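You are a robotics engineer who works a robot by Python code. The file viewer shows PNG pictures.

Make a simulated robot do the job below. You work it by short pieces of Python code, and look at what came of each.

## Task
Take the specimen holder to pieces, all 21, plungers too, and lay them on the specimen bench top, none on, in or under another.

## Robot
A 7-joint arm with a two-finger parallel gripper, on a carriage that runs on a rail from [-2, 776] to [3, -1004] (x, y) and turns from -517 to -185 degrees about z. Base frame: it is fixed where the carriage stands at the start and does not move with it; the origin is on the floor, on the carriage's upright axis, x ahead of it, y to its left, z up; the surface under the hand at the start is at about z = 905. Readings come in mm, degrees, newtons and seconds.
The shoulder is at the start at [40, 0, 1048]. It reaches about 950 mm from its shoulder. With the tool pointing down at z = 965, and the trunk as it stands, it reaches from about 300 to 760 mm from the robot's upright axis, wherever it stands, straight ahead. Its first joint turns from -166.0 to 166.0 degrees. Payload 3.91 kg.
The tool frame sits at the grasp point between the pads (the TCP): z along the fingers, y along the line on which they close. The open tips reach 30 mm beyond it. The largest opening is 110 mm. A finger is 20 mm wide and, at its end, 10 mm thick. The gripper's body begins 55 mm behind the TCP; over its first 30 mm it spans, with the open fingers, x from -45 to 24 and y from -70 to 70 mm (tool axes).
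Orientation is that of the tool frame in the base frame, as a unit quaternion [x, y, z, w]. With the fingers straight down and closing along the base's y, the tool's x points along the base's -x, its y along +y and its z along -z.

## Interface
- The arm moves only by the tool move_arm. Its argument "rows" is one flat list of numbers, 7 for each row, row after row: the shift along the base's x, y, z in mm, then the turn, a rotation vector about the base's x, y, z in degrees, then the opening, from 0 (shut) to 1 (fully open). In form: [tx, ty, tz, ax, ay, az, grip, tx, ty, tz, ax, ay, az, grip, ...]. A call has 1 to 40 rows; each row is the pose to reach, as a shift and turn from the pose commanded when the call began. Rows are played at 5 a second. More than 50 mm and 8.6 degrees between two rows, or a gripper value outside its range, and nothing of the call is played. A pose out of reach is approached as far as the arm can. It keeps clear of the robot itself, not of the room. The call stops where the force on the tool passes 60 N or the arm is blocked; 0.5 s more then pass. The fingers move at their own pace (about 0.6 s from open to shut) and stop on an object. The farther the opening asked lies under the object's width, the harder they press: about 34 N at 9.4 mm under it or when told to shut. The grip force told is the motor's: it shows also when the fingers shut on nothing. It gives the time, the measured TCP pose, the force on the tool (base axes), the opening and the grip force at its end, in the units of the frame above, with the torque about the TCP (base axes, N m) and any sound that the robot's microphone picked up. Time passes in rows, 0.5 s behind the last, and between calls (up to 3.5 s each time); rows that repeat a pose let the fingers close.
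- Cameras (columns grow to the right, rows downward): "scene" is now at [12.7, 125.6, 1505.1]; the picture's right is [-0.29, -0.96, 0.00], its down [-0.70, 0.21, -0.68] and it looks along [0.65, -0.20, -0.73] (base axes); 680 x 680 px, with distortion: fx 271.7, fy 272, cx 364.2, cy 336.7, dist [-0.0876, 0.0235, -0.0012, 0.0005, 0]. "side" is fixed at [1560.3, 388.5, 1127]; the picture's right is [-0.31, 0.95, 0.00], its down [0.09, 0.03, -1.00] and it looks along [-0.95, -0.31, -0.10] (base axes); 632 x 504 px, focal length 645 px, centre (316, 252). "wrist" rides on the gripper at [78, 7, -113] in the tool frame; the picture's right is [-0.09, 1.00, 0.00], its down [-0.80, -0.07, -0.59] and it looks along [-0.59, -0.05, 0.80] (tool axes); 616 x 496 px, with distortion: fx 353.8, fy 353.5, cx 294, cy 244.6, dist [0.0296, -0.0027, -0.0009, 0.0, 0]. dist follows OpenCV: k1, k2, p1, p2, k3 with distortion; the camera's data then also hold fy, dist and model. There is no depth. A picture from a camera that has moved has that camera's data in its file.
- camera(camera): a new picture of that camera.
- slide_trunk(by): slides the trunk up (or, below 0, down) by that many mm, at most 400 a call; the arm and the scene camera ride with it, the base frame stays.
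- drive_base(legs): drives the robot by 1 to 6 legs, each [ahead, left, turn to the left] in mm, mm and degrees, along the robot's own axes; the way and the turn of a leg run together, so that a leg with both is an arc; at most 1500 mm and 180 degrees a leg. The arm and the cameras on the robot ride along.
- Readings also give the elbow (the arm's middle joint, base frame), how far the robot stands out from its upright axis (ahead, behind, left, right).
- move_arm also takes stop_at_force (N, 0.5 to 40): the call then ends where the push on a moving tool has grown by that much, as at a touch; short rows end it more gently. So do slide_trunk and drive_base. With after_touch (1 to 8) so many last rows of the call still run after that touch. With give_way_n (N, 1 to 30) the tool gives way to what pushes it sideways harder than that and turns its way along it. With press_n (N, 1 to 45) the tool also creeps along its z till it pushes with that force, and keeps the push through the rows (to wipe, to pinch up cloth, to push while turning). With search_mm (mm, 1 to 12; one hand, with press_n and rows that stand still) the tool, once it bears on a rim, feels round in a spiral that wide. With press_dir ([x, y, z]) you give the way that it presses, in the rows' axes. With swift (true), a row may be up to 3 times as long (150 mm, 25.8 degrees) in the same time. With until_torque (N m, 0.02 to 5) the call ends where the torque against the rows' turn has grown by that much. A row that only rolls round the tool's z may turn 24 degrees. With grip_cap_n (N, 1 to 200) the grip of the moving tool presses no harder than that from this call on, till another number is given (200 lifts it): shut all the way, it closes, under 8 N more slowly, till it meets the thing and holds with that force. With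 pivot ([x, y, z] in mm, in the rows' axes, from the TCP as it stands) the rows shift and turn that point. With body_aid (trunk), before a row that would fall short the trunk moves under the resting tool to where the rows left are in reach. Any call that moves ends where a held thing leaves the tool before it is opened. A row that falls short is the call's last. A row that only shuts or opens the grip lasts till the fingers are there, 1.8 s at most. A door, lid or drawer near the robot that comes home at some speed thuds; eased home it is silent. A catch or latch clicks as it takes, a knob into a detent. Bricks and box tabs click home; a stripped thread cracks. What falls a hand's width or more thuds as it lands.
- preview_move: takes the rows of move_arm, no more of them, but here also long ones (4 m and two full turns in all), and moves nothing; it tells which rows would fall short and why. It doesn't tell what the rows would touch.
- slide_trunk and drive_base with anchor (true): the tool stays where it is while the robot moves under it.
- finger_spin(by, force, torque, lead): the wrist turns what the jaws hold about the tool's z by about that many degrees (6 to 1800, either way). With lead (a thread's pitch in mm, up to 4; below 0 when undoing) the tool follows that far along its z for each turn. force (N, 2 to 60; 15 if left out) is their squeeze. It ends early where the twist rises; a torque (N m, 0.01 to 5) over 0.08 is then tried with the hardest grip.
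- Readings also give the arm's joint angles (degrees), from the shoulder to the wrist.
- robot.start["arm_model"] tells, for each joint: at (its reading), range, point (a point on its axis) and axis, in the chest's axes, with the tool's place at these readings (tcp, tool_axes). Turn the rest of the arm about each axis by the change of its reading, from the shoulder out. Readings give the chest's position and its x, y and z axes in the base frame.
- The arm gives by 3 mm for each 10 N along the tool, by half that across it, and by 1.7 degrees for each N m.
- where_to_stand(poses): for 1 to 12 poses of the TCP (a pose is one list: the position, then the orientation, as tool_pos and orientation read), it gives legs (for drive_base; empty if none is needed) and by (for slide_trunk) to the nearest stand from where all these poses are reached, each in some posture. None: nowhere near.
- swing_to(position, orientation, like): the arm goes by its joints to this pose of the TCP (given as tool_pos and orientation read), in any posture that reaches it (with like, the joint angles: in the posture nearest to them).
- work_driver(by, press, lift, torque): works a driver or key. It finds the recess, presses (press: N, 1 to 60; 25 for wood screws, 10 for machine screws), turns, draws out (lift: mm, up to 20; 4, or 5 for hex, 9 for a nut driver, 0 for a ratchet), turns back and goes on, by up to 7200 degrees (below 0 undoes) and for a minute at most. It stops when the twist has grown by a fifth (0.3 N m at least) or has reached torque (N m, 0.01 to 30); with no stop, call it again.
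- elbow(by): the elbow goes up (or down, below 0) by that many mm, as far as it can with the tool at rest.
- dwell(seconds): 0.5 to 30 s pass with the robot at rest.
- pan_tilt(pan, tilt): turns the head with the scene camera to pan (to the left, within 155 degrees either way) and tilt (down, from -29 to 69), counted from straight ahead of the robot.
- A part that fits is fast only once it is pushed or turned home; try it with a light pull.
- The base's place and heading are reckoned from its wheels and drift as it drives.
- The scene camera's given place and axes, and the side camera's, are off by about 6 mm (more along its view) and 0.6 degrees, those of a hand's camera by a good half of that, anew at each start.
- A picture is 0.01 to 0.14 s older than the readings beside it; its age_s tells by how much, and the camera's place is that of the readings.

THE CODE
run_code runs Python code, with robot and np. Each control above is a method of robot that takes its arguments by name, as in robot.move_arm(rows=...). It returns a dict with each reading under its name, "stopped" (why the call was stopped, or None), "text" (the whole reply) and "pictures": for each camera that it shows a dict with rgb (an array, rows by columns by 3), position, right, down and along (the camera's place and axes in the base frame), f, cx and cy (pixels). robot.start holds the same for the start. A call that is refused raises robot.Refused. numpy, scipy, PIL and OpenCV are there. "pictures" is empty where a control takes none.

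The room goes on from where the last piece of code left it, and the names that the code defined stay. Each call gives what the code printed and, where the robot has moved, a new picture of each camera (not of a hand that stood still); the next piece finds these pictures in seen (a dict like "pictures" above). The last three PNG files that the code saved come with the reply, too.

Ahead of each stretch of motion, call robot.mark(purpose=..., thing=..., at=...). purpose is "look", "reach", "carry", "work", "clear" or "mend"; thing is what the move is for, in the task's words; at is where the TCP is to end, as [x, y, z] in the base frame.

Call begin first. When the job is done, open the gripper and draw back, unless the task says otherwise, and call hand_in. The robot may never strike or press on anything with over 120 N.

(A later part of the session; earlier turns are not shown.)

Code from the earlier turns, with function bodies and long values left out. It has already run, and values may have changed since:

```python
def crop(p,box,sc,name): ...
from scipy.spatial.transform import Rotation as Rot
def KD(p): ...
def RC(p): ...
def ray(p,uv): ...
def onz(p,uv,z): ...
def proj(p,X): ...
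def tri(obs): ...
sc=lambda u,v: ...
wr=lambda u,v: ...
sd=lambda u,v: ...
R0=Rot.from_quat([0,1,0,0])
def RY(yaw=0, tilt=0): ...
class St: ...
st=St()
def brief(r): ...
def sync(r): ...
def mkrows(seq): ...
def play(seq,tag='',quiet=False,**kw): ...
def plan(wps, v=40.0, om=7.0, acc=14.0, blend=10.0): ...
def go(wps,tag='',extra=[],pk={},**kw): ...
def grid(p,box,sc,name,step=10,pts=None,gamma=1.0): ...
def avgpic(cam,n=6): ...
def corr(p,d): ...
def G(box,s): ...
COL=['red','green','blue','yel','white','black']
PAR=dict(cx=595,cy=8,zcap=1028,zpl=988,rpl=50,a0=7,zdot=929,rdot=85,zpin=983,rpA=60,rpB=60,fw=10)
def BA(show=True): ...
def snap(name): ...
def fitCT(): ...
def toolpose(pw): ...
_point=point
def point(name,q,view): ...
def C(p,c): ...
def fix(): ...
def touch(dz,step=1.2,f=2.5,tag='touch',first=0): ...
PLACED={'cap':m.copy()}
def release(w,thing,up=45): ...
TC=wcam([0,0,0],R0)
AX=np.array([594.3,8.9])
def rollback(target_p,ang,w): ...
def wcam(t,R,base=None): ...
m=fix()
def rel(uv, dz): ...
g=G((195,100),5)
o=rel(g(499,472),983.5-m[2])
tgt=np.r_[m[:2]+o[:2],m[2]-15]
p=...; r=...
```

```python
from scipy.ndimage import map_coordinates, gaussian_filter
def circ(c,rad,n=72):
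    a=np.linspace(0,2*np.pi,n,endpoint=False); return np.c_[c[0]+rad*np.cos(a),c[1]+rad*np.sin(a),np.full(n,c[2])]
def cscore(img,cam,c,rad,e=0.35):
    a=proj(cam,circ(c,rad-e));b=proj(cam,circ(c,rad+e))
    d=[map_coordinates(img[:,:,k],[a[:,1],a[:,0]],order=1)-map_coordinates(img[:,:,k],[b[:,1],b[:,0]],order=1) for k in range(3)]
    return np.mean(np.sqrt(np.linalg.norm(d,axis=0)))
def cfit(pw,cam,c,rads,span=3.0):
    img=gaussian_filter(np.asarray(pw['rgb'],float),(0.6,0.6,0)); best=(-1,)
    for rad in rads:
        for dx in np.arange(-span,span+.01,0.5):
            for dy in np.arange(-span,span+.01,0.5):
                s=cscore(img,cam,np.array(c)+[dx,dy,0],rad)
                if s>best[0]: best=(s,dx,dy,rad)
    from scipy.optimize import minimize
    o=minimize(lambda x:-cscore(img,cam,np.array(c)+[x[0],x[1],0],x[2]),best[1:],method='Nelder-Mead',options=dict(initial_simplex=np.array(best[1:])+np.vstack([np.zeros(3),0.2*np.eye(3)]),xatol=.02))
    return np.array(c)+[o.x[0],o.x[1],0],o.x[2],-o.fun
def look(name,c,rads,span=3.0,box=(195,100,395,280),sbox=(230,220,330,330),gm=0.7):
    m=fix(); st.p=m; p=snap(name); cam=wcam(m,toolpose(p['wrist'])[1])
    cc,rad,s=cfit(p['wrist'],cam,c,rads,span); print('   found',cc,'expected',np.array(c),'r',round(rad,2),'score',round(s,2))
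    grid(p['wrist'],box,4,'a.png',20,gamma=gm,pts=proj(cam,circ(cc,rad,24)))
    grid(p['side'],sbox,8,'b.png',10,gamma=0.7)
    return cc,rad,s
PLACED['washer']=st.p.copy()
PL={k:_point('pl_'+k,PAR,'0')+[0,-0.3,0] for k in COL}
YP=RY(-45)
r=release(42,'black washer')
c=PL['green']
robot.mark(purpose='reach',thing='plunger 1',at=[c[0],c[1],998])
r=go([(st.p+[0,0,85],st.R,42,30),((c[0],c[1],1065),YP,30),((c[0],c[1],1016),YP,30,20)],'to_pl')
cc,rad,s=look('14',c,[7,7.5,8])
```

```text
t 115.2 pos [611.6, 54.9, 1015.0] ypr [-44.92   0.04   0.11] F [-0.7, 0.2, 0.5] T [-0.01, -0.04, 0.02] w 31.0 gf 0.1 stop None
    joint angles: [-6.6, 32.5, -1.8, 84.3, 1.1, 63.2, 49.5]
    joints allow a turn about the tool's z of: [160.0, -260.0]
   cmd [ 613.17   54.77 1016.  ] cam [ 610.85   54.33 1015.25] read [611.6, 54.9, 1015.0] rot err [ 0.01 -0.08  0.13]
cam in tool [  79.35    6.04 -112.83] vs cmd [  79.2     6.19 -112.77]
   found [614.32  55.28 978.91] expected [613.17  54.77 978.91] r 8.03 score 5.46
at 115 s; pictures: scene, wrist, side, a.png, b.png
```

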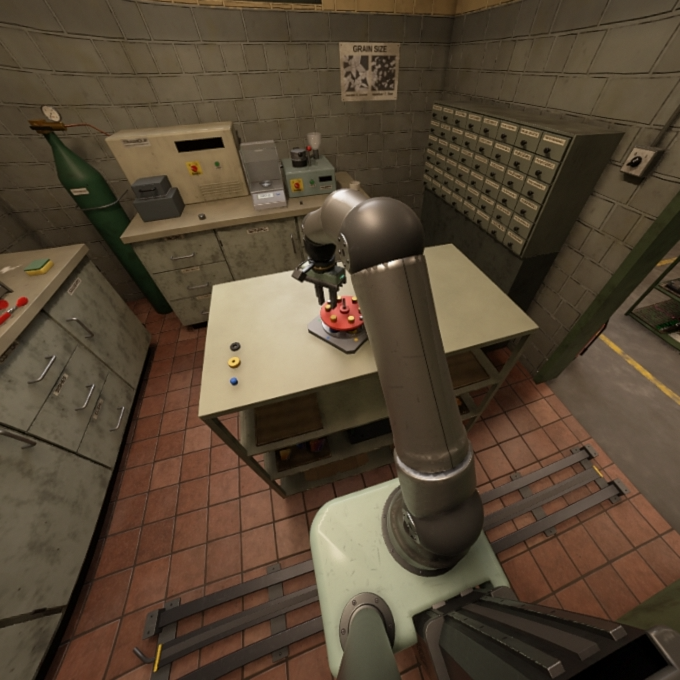

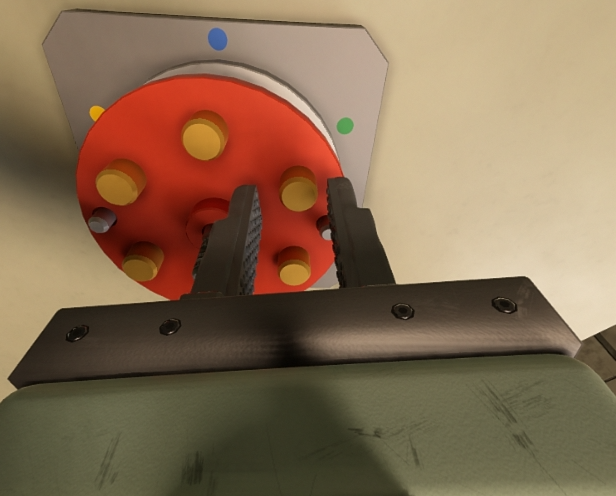

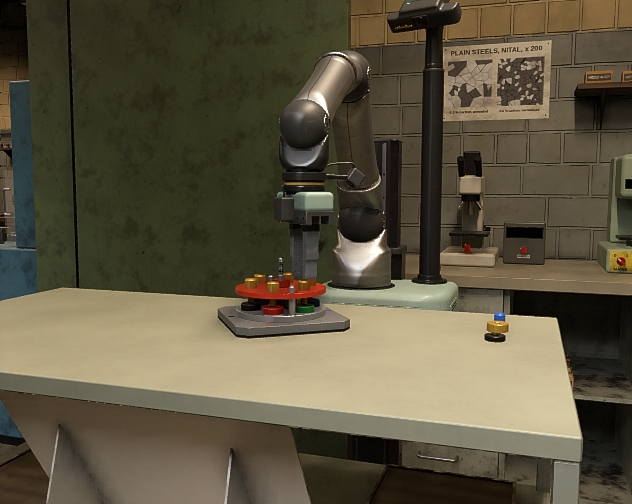

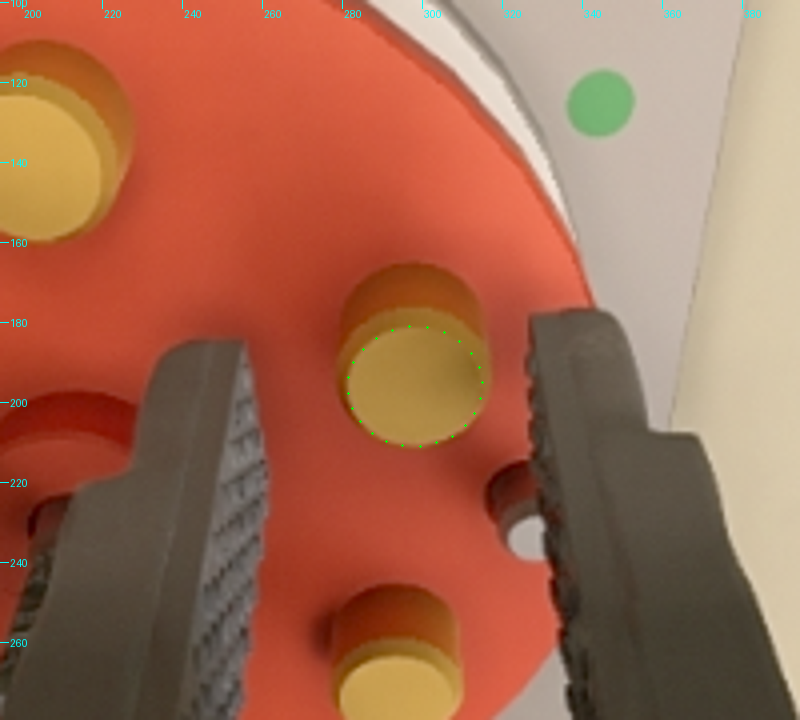

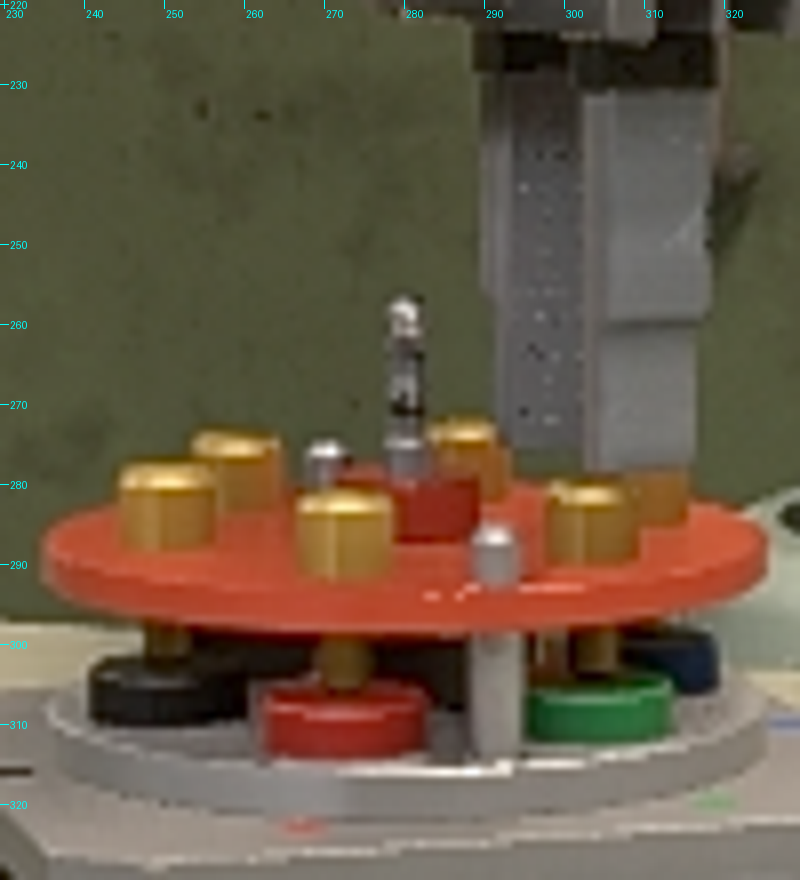

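```python
r=go([((cc[0]-.3,cc[1],997.5),YP,28)],'pl_grip',extra=[0,0])
mg=fix()
robot.mark(purpose='carry',thing='plunger 1 to the bench top',at=[630,265,962])
r=play([(st.p+[0,0,d],st.R,0) for d in (2,6,11,16,21,26,31,36)],'pl_lift',stop_at_force=8)
fix()
p=snap('15')
grid(p['wrist'],(215,120,375,260),6,'a.png',20,gamma=0.6)
grid(p['side'],(260,240,340,330),11,'b.png',10,gamma=0.6)
```

```text
t 117.0 pos [615.7, 56.1, 997.5] ypr [-45.03  -0.15  -0.06] F [-1.5, -3.4, 0.1] T [-0.02, 0.01, 0.04] w 17.7 gf 19.5 stop None
    mean force: [-1.29, -1.78, -0.1]
    joint angles: [-6.8, 34.0, -1.9, 84.6, 1.1, 61.5, 49.7]
    joints allow a turn about the tool's z of: [160.0, -260.0]
   cmd [614.02  55.28 997.5 ] cam [614.91  54.35 998.65] read [615.7, 56.1, 997.5] rot err [-0.1   0.06  0.08]
t 119.0 pos [616.3, 55.9, 1034.2] ypr [-44.92   0.     0.  ] F [0.5, -0.2, -0.4] T [0.01, -0.02, -0.01] w 17.7 gf 18.9 stop None
    joint angles: [-6.8, 32.1, -2.0, 81.6, 1.1, 66.3, 49.7]
    joints allow a turn about the tool's z of: [160.0, -260.0]
    heard: pop
   cmd [ 614.02   55.28 1033.5 ] cam [ 614.93   54.29 1034.78] read [616.3, 55.9, 1034.2] rot err [-0.11  0.04  0.15]
cam in tool [  78.98    4.99 -113.2 ] vs cmd [  77.81    6.92 -113.9 ]
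at 119 s; pictures: scene, wrist, side, a.png, b.png
```

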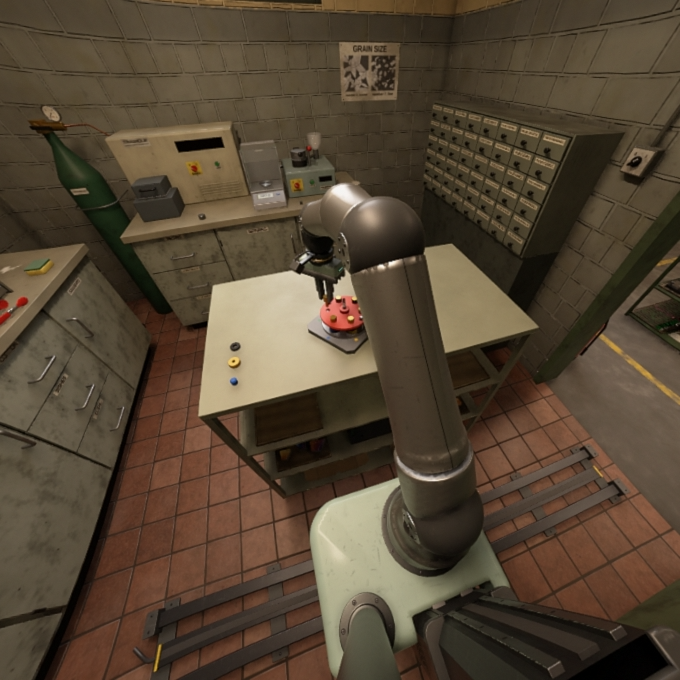

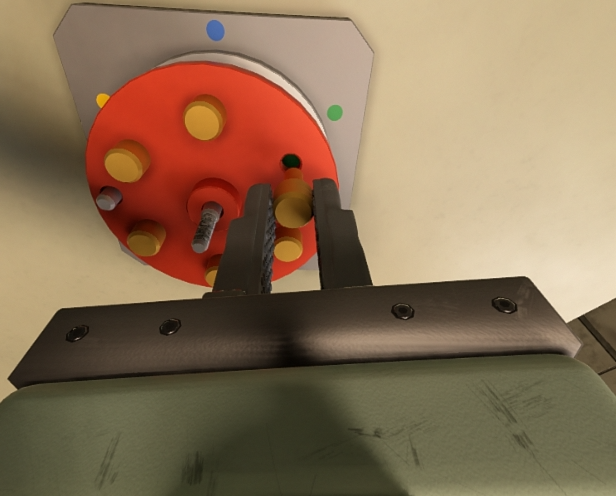

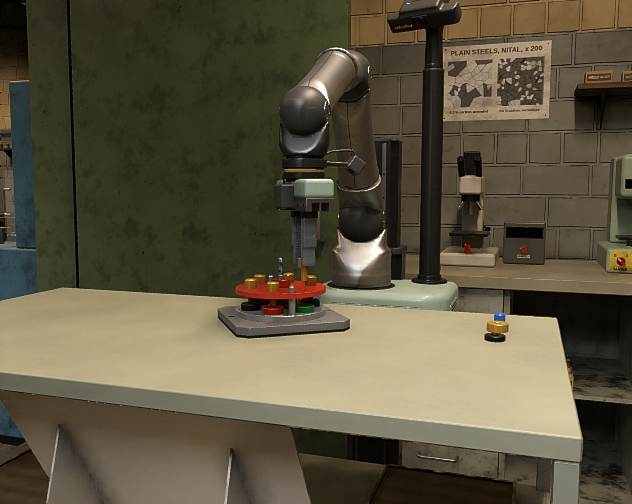

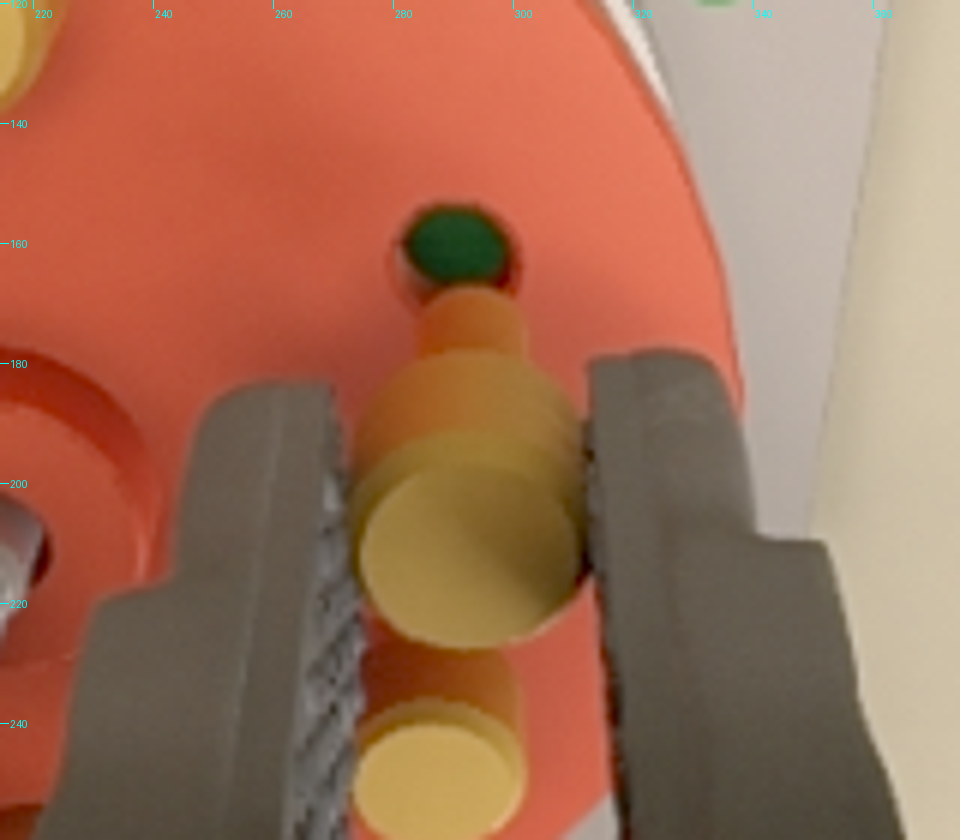

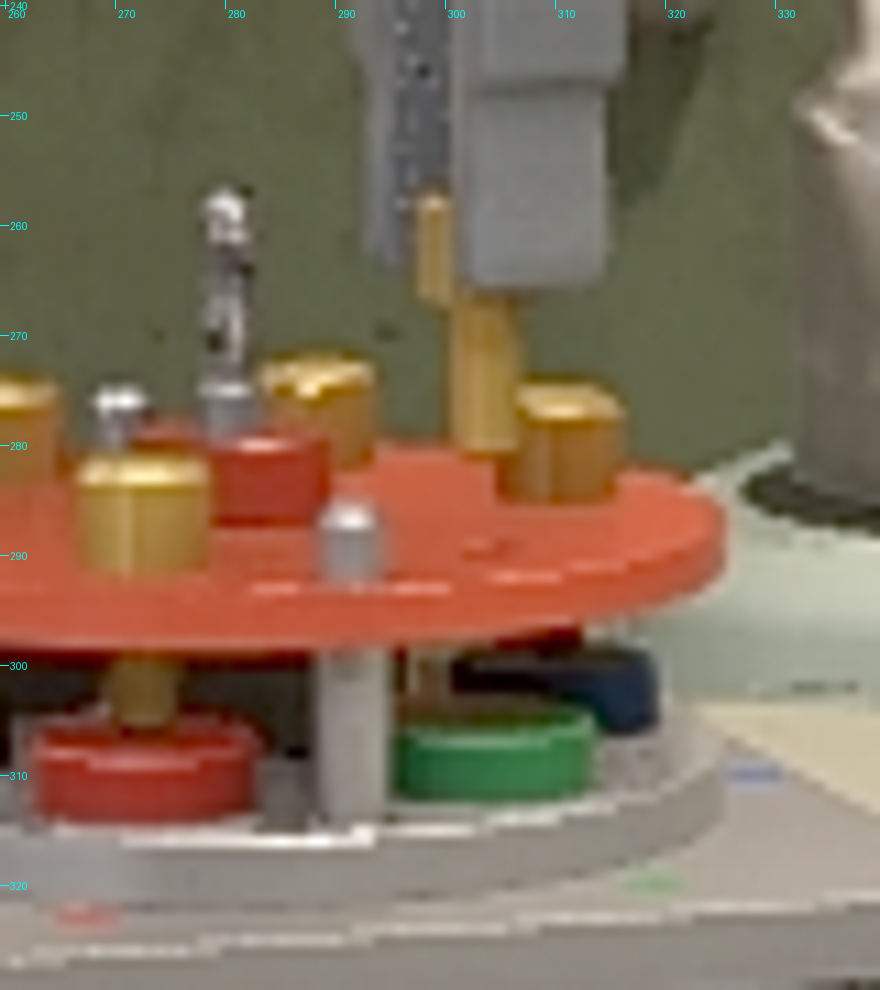

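```python
def refix(k=0.6):
    m=fix(); st.p=st.p+k*(m-st.p); return m
refix(0.8)
r=go([(st.p+[0,0,25],st.R,0),((630,265,1030),YP,0),((630,265,965),YP,0,25)],'pl_carry')
refix()
r=touch(12,step=1.0,f=2.0); m=refix(0.5)
p=snap('16')
def sidecrop(p,X,name='b.png',h=30,sc=14):
    u,v=proj(C(p,'side'),X)[0].astype(int); grid(p['side'],(u-h,v-h,u+h,v+h),sc,name,10,gamma=0.7)
grid(p['wrist'],(215,120,375,260),6,'a.png',20,gamma=0.6)
sidecrop(p,[630,265,925])
```

```text
cmd [ 614.02   55.28 1033.5 ] cam [ 614.93   54.29 1034.78] read [616.3, 55.9, 1034.2] rot err [-0.11  0.04  0.15]
t 121.7 pos [629.7, 264.5, 965.0] ypr [-44.92   0.     0.  ] F [0.5, 0.1, -0.3] T [-0.01, 0.03, -0.01] w 17.7 gf 19.1 stop None
    joint angles: [-24.4, 46.7, -0.4, 67.1, 0.2, 66.2, 69.0]
    joints allow a turn about the tool's z of: [120.0, -270.0]
   cmd [630. 265. 965.] cam [629.74 264.02 965.17] read [629.7, 264.5, 965.0] rot err [-0.09  0.02  0.12]
t 123.1 pos [629.3, 265.6, 961.6] ypr [-44.92   0.     0.  ] F [0.3, 0.6, 0.6] T [-0.04, -0.01, 0.0] w 17.7 gf 18.9 stop stopped in row 5: the force on the tool changed by as much as was asked; the commanded pose now lies on the row's line, as far along as the tool got
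    joint angles: [-24.4, 46.9, -0.4, 67.3, 0.2, 65.8, 69.0]
    joints allow a turn about the tool's z of: [120.0, -270.0]
    stopped in row 5: the force on the tool changed by as much as was asked; the commanded pose now lies on the row's line, as far along as the tool got
   cmd [629.3 265.6 961.6] cam [630.18 265.03 961.64] read [629.3, 265.6, 961.6] rot err [-0.12 -0.02  0.01]
cam in tool [  78.2     7.32 -112.6 ] vs cmd [  78.45    7.26 -112.59]
at 123 s; pictures: scene, wrist, side, a.png, b.png
```

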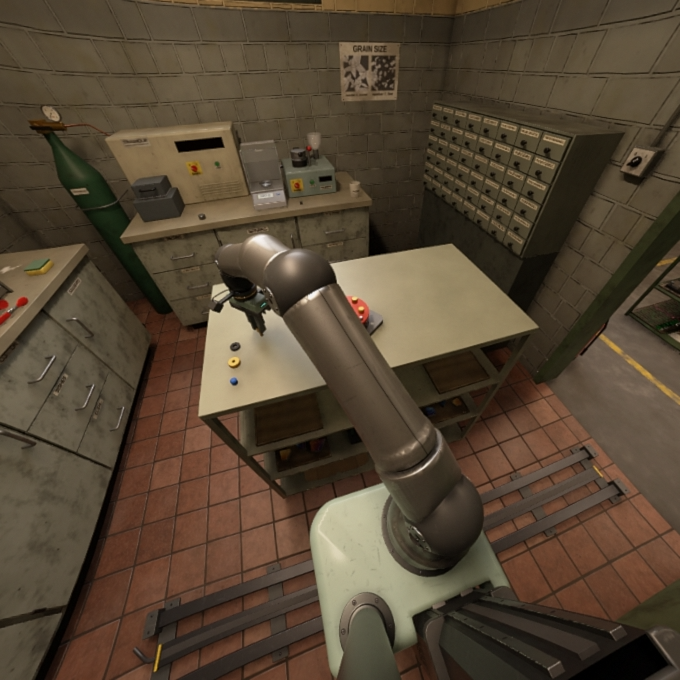

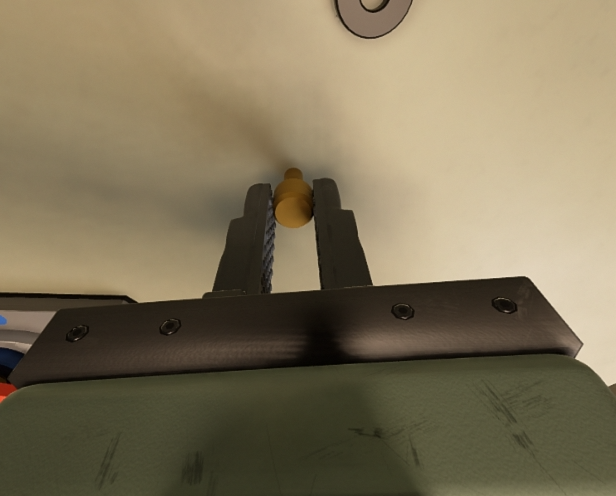

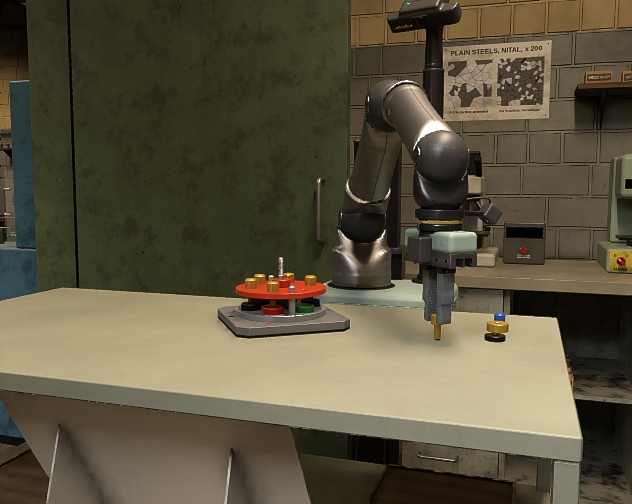

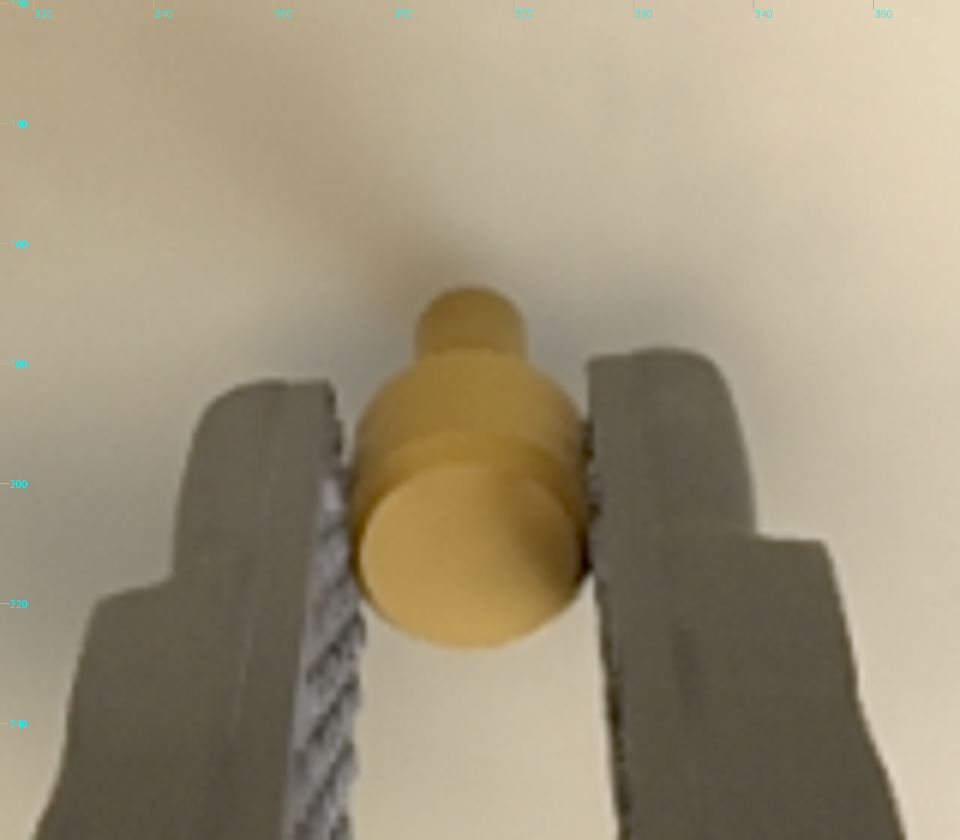

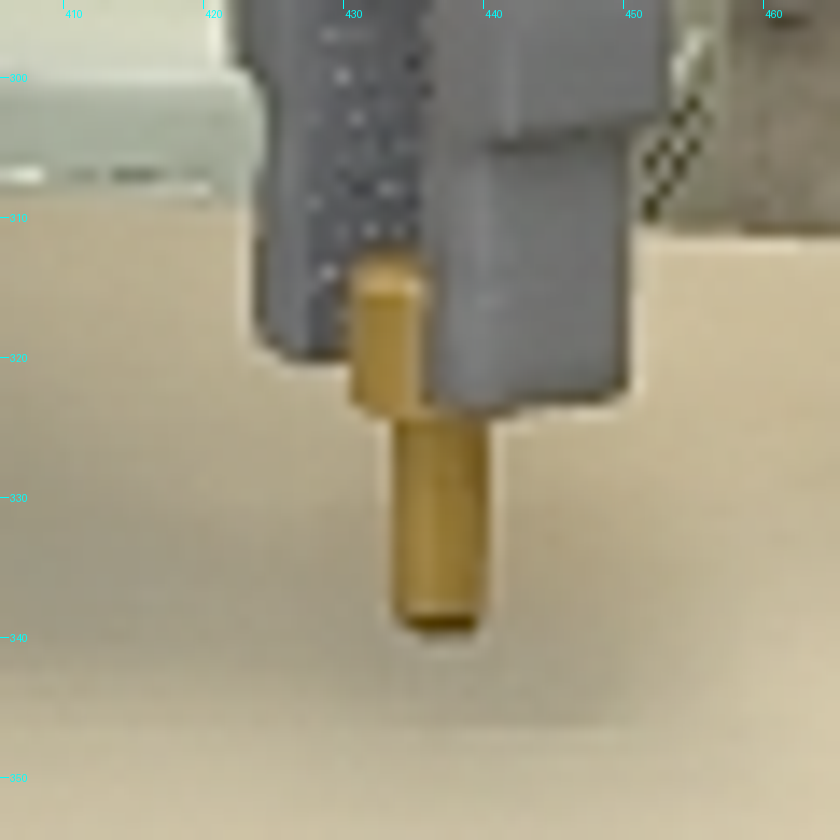

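```python
PLACED['pl_green']=m.copy()
r=release(32,'plunger 1'); brief(r)
p=snap('17')
grid(p['wrist'],(215,120,375,260),6,'a.png',20,gamma=0.6)
sidecrop(p,[630,265,925])
```

```text
t 123.7 pos [629.8, 265.6, 961.5] ypr [-44.92   0.     0.  ] F [0.4, 0.0, -0.1] T [-0.01, 0.02, -0.01] w 32.0 gf 0.2 stop None
    mean force: [-0.13, -0.15, -0.09]
    joint angles: [-24.4, 47.0, -0.4, 67.2, 0.2, 65.9, 69.0]
    joints allow a turn about the tool's z of: [120.0, -270.0]
cam in tool [  78.2     7.32 -112.7 ] vs cmd [  78.1     7.62 -112.59]
at 124 s; pictures: scene, wrist, side, a.png, b.png
```

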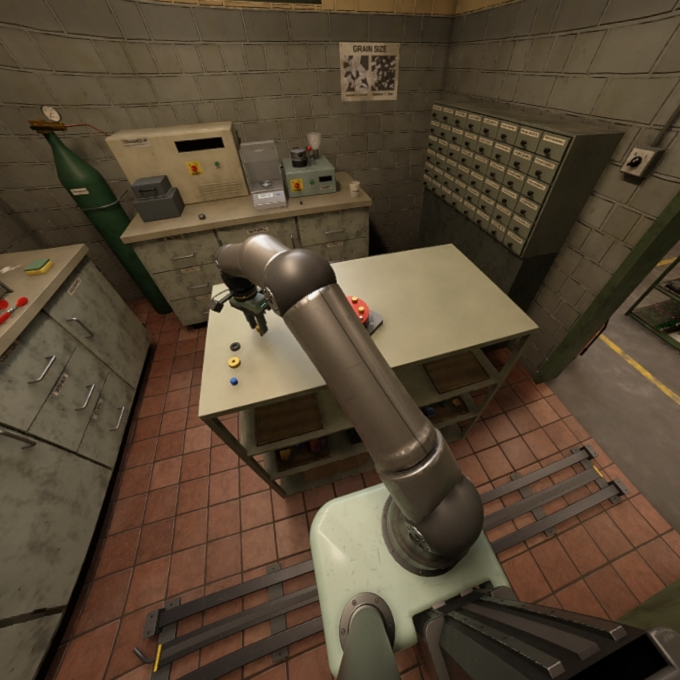

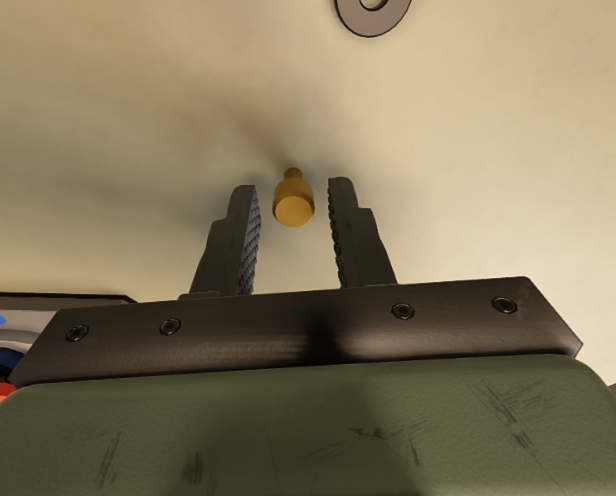

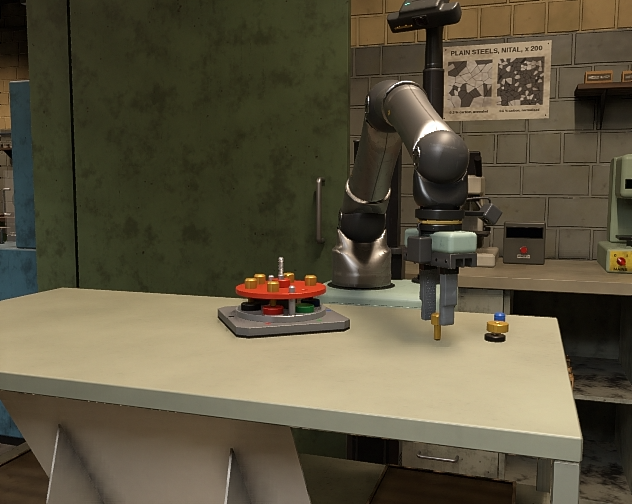

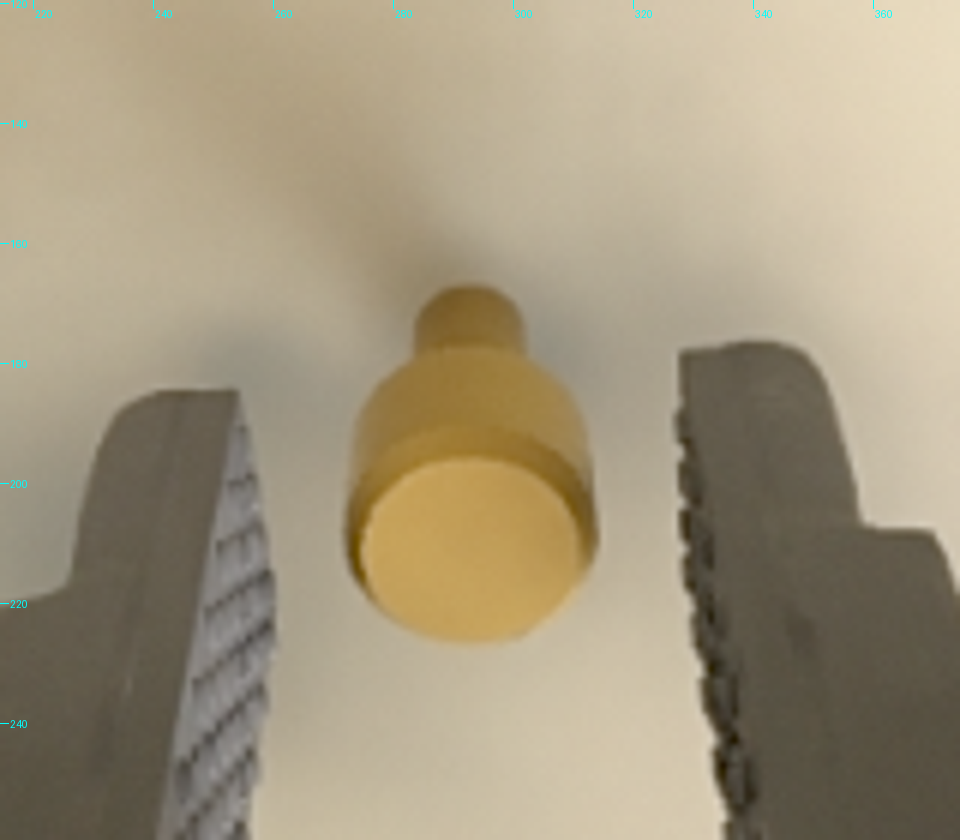

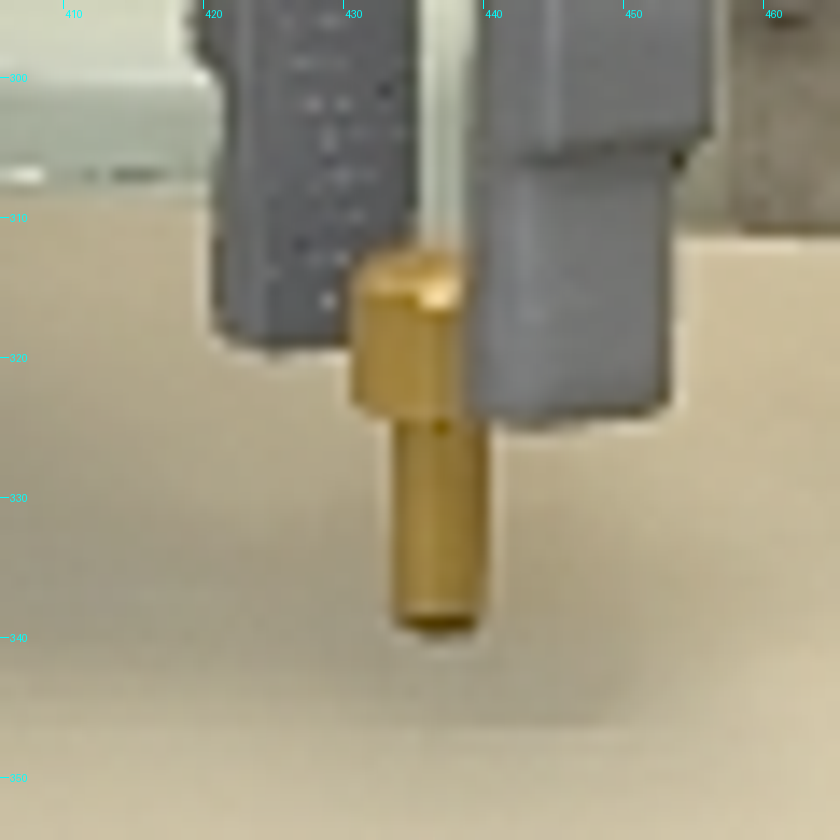

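```python
def plunger(k,n,dest,ztop):
    c=PL[k]
    robot.mark(purpose='reach',thing=f'plunger {n}',at=[c[0],c[1],998])
    r=go([((*st.p[:2],1030),YP,32,30),((c[0],c[1],1068),YP,30),((c[0],c[1],1016),YP,30,20)],'to_pl',quiet=True)
    assert not r['stopped'],r['text']
    cmd=st.p.copy()
    cc,rad,s=look('pl'+k,c,[8])
    assert np.linalg.norm(cc-c)<3.5 and abs(rad-8)<.5 and s>4
    st.p=cmd+0.6*(st.p-cmd)
    r=go([((cc[0],cc[1],997.5),YP,27)],'pl_grip',extra=[0,0])
    assert not r['stopped'] and 16.5<r['width']<19.5
    mg=fix()
    robot.mark(purpose='carry',thing=f'plunger {n} to the bench top',at=[*dest,961])
    zd=mg[2]-36.4
    st.p=st.p+0.6*(mg-st.p)
    r=go([(st.p+[0,0,28],YP,0,8),((*st.p[:2],ztop),YP,0,30),((*dest,1035),YP,0),((*dest,zd+3.5),YP,0,25)],'pl_carry')
    assert not r['stopped'] and 16.5<r['width']<19.5
    refix()
    r=touch(10,step=1.0,f=2.0); m=refix(0.5)
    assert r['stopped'] and abs(m[2]-zd)<2.5,(m,zd)
    PLACED['pl_'+k]=m.copy()
    r=release(32,f'plunger {n}')
    p=snap('rel'+k)
    sidecrop(p,[*dest,925])
plunger('blue',2,(555,265),1065)
```

```text
cmd [ 564.18   48.11 1016.  ] cam [ 564.82   47.27 1017.18] read [565.0, 47.0, 1016.1] rot err [-0.09 -0.09  0.08]
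cam in tool [  79.61    7.04 -113.6 ] vs cmd [  79.46    6.9  -113.06]
   found [565.78  48.25 978.91] expected [564.18  48.11 978.91] r 8.04 score 5.27
t 128.7 pos [565.3, 48.8, 997.4] ypr [-45.28   0.     0.  ] F [-1.1, -0.2, 0.5] T [0.0, 0.01, -0.03] w 17.8 gf 19.7 stop None
    mean force: [-0.18, 0.05, 0.33]
    joint angles: [-8.1, 27.2, -3.7, 96.3, 1.9, 56.7, 49.0]
    joints allow a turn about the tool's z of: [170.0, -270.0]
   cmd [565.78  48.25 997.5 ] cam [565.85  48.49 997.43] read [565.3, 48.8, 997.4] rot err [-0.06  0.04 -0.3 ]
t 132.4 pos [555.6, 266.1, 963.8] ypr [-45.28   0.     0.  ] F [-0.2, -0.3, -0.5] T [0.01, -0.02, -0.03] w 17.8 gf 19.3 stop None
    joint angles: [-27.3, 36.5, -0.1, 85.9, 0.1, 57.6, 72.4]
    joints allow a turn about the tool's z of: [140.0, -280.0]
    heard: pop
   cmd [555.   265.   964.51] cam [555.88 264.23 965.11] read [555.6, 266.1, 963.8] rot err [-0.01 -0.01 -0.27]
t 134.2 pos [555.2, 264.8, 960.9] ypr [-45.18   0.     0.  ] F [0.3, 0.8, 0.5] T [-0.02, 0.02, 0.01] w 17.8 gf 18.8 stop stopped in row 6: the force on the tool changed by as much as was asked; the commanded pose now lies on the row's line, as far along as the tool got
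    joint angles: [-27.3, 36.6, -0.1, 86.4, 0.1, 57.1, 72.4]
    joints allow a turn about the tool's z of: [140.0, -280.0]
    stopped in row 6: the force on the tool changed by as much as was asked; the commanded pose now lies on the row's line, as far along as the tool got
   cmd [555.2 264.8 960.9] cam [555.84 263.79 961.27] read [555.2, 264.8, 960.9] rot err [-0.02  0.06 -0.1 ]
cam in tool [  77.8     6.97 -113.1 ] vs cmd [  78.1     7.04 -113.01]
at 135 s; pictures: scene, wrist, side, a.png, b.png
```

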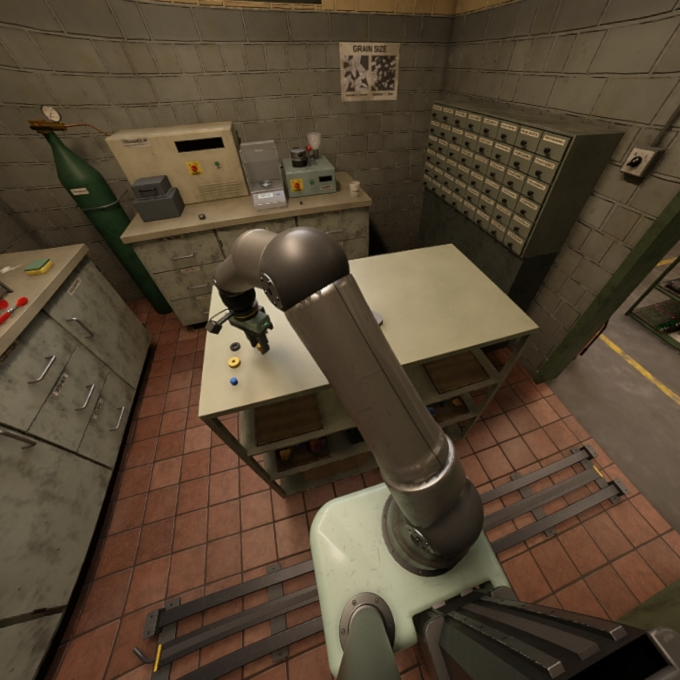

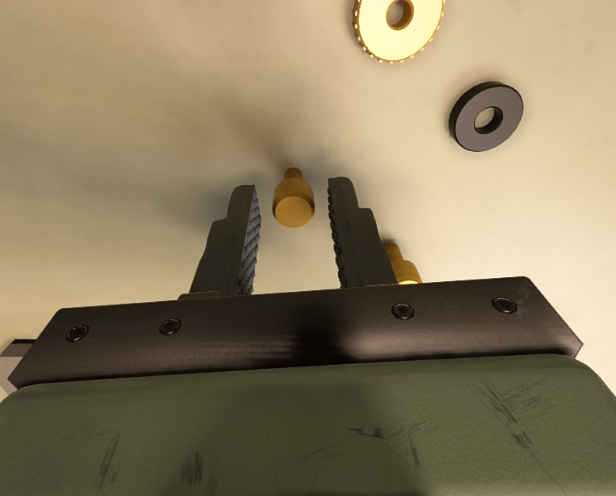

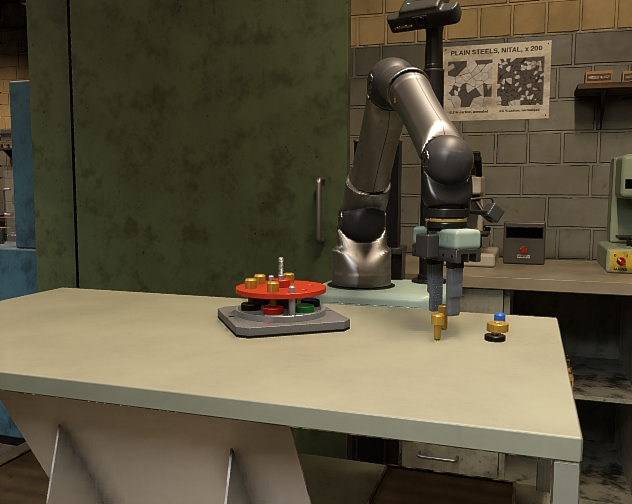

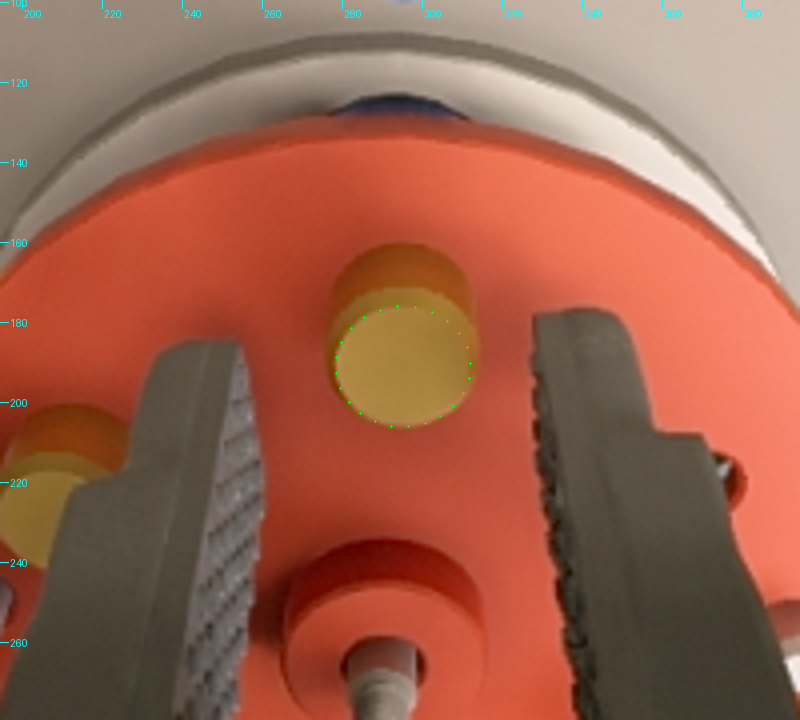

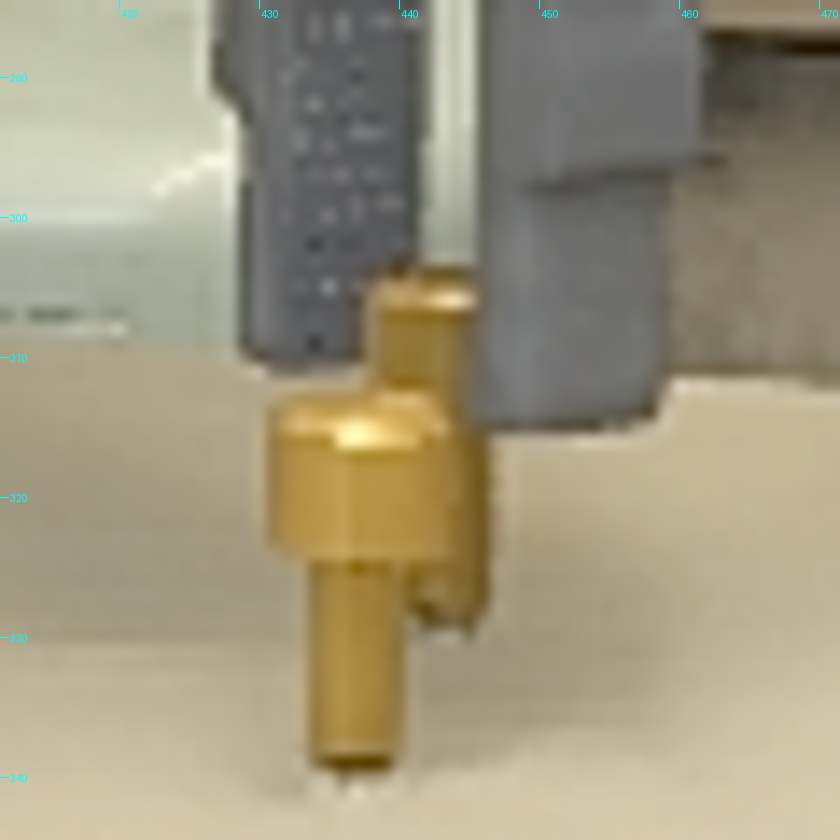

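```python
for k in PL: PL[k]=PL[k]+[1.0,0.2,0]
def brief(r):
    q=Rot.from_quat(r['orientation'])*R0.inv()
    print('t',r['clock'],'pos',r['tool_pos'],'ypr',q.as_euler('ZYX',degrees=True).round(2),'F',r['force'],'mF',r.get('mean force'),'T',r['wrist_torque'],'w',r['width'],'gf',r['gripper_force'],'stop',r['stopped'] and r['stopped'][:70],'heard',r.get('heard'))
plunger('yel',3,(480,265),1068)
```

```text
cmd [ 546.46    2.56 1016.  ] cam [ 547.19    0.81 1014.29] read [546.9, 2.1, 1013.6] rot err [-0.02  0.14 -0.26]
cam in tool [  77.73    6.62 -113.5 ] vs cmd [  78.27    7.22 -113.15]
   found [546.2    1.94 978.91] expected [546.46   2.56 978.91] r 7.92 score 5.54
t 139.8 pos [545.7, 3.3, 997.4] ypr [-45.18   0.     0.  ] F [-0.3, 0.3, 0.1] mF [-0.71, 0.19, 0.07] T [0.0, 0.01, -0.02] w 17.7 gf 18.9 stop None heard None
   cmd [546.2    1.94 997.5 ] cam [545.65   1.97 999.53] read [545.7, 3.3, 997.4] rot err [-0.06  0.04 -0.21]
t 143.8 pos [481.3, 266.1, 964.0] ypr [-45.18   0.     0.  ] F [0.2, -0.2, -0.9] mF None T [-0.01, -0.01, -0.02] w 17.7 gf 18.8 stop None heard pop
   cmd [480.   265.   965.56] cam [479.84 265.04 964.99] read [481.3, 266.1, 964.0] rot err [-0.12  0.05 -0.11]
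t 145.5 pos [480.3, 265.8, 961.7] ypr [-45.18   0.     0.  ] F [0.1, -0.5, 0.6] mF None T [0.0, -0.01, 0.0] w 17.7 gf 19.5 stop stopped in row 6: the force on the tool changed by as much as was aske heard None
   cmd [480.3 265.8 961.7] cam [480.6  265.05 962.26] read [480.3, 265.8, 961.7] rot err [-0.12  0.06  0.06]
cam in tool [  78.37    6.83 -113.2 ] vs cmd [  78.48    6.84 -113.06]
at 146 s; pictures: scene, wrist, side, a.png, b.png
```

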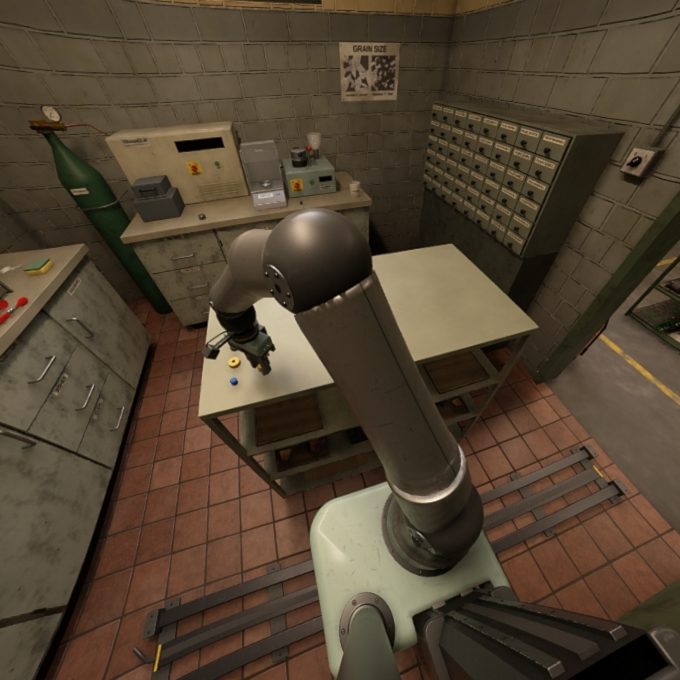

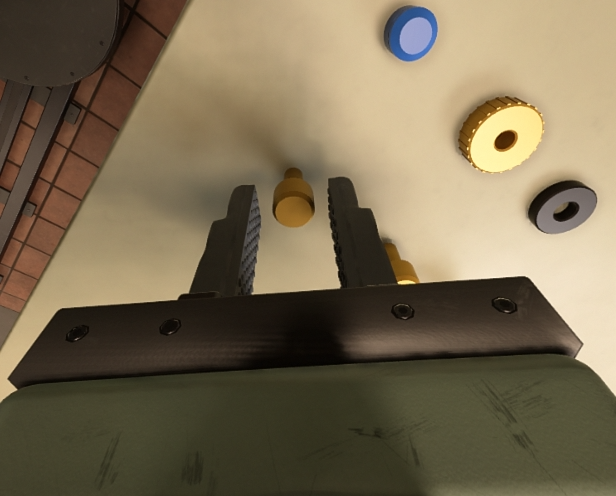

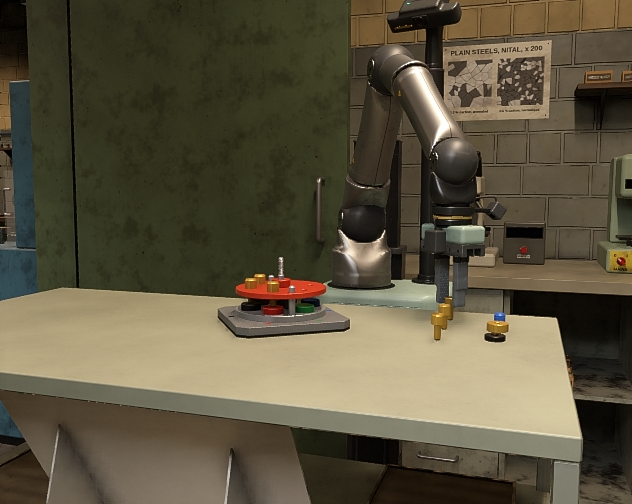

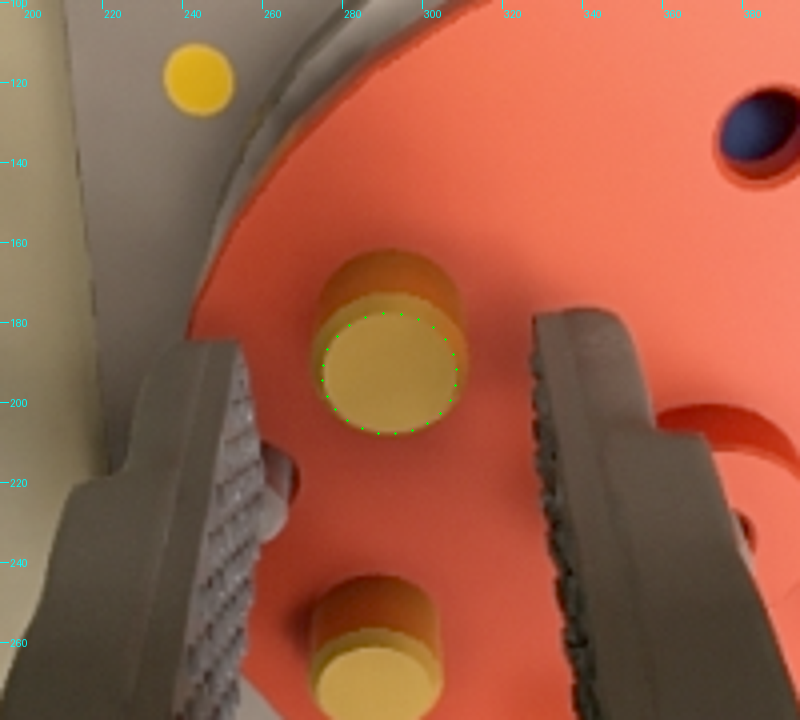

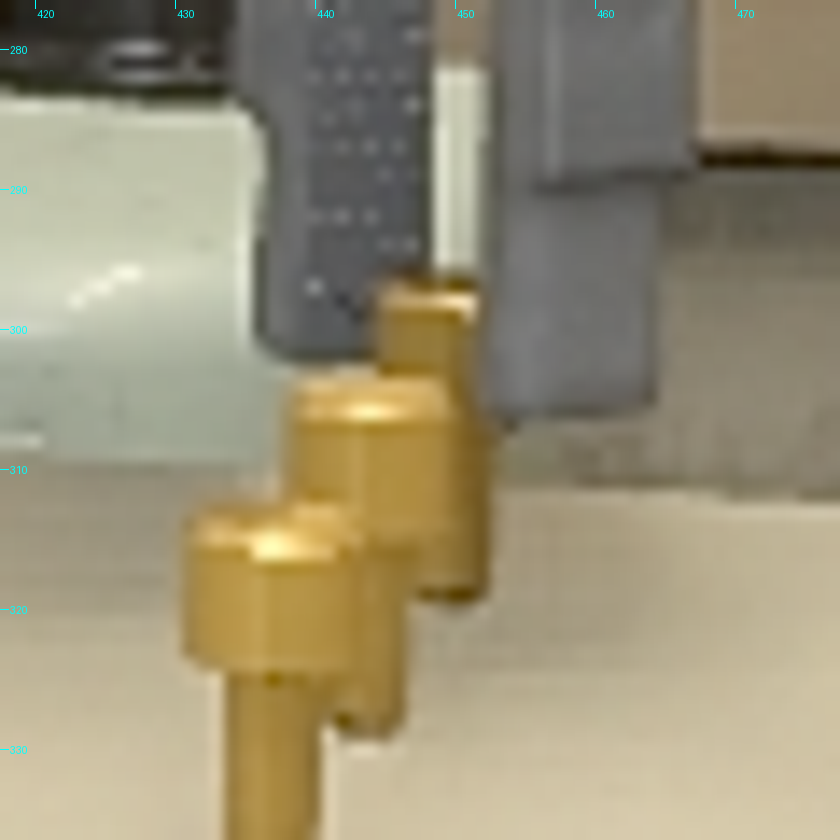

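```python
plunger('red',4,(630,195),1066)
```

```text
cmd [ 644.42   15.88 1016.  ] cam [ 643.09   15.13 1015.06] read [643.5, 16.5, 1015.4] rot err [ 0.03 -0.    0.32]
cam in tool [  78.31    5.83 -112.4 ] vs cmd [  78.69    5.86 -112.57]
   found [645.53  14.48 978.91] expected [644.42  15.88 978.91] r 7.99 score 5.4
t 151.3 pos [645.0, 14.1, 997.7] ypr [-44.56   0.     0.  ] F [-1.0, -0.7, 0.3] mF [-0.45, 0.13, -0.01] T [0.01, 0.0, 0.02] w 17.7 gf 18.9 stop None heard None
   cmd [645.53  14.48 997.5 ] cam [645.28  14.26 999.14] read [645.0, 14.1, 997.7] rot err [-0.02 -0.02  0.36]
t 154.7 pos [629.1, 194.7, 965.0] ypr [-44.56   0.     0.  ] F [-0.6, -0.4, -0.3] mF None T [-0.02, 0.03, -0.01] w 17.7 gf 19.1 stop None heard pop
   cmd [630.   195.   965.52] cam [628.95 193.47 965.86] read [629.1, 194.7, 965.0] rot err [-0.   -0.07  0.44]
t 156.5 pos [630.3, 194.1, 962.0] ypr [-44.56   0.     0.  ] F [0.2, -0.3, 0.0] mF None T [0.01, 0.01, -0.02] w 17.7 gf 19.4 stop stopped in row 6: the force on the tool changed by as much as was aske heard None
   cmd [630.3 194.1 962. ] cam [630.04 194.03 963.28] read [630.3, 194.1, 962.0] rot err [ 0.04 -0.13 -0.13]
cam in tool [  79.22    6.76 -113.9 ] vs cmd [  79.25    6.75 -113.58]
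at 157 s; pictures: scene, wrist, side, a.png, b.png
```

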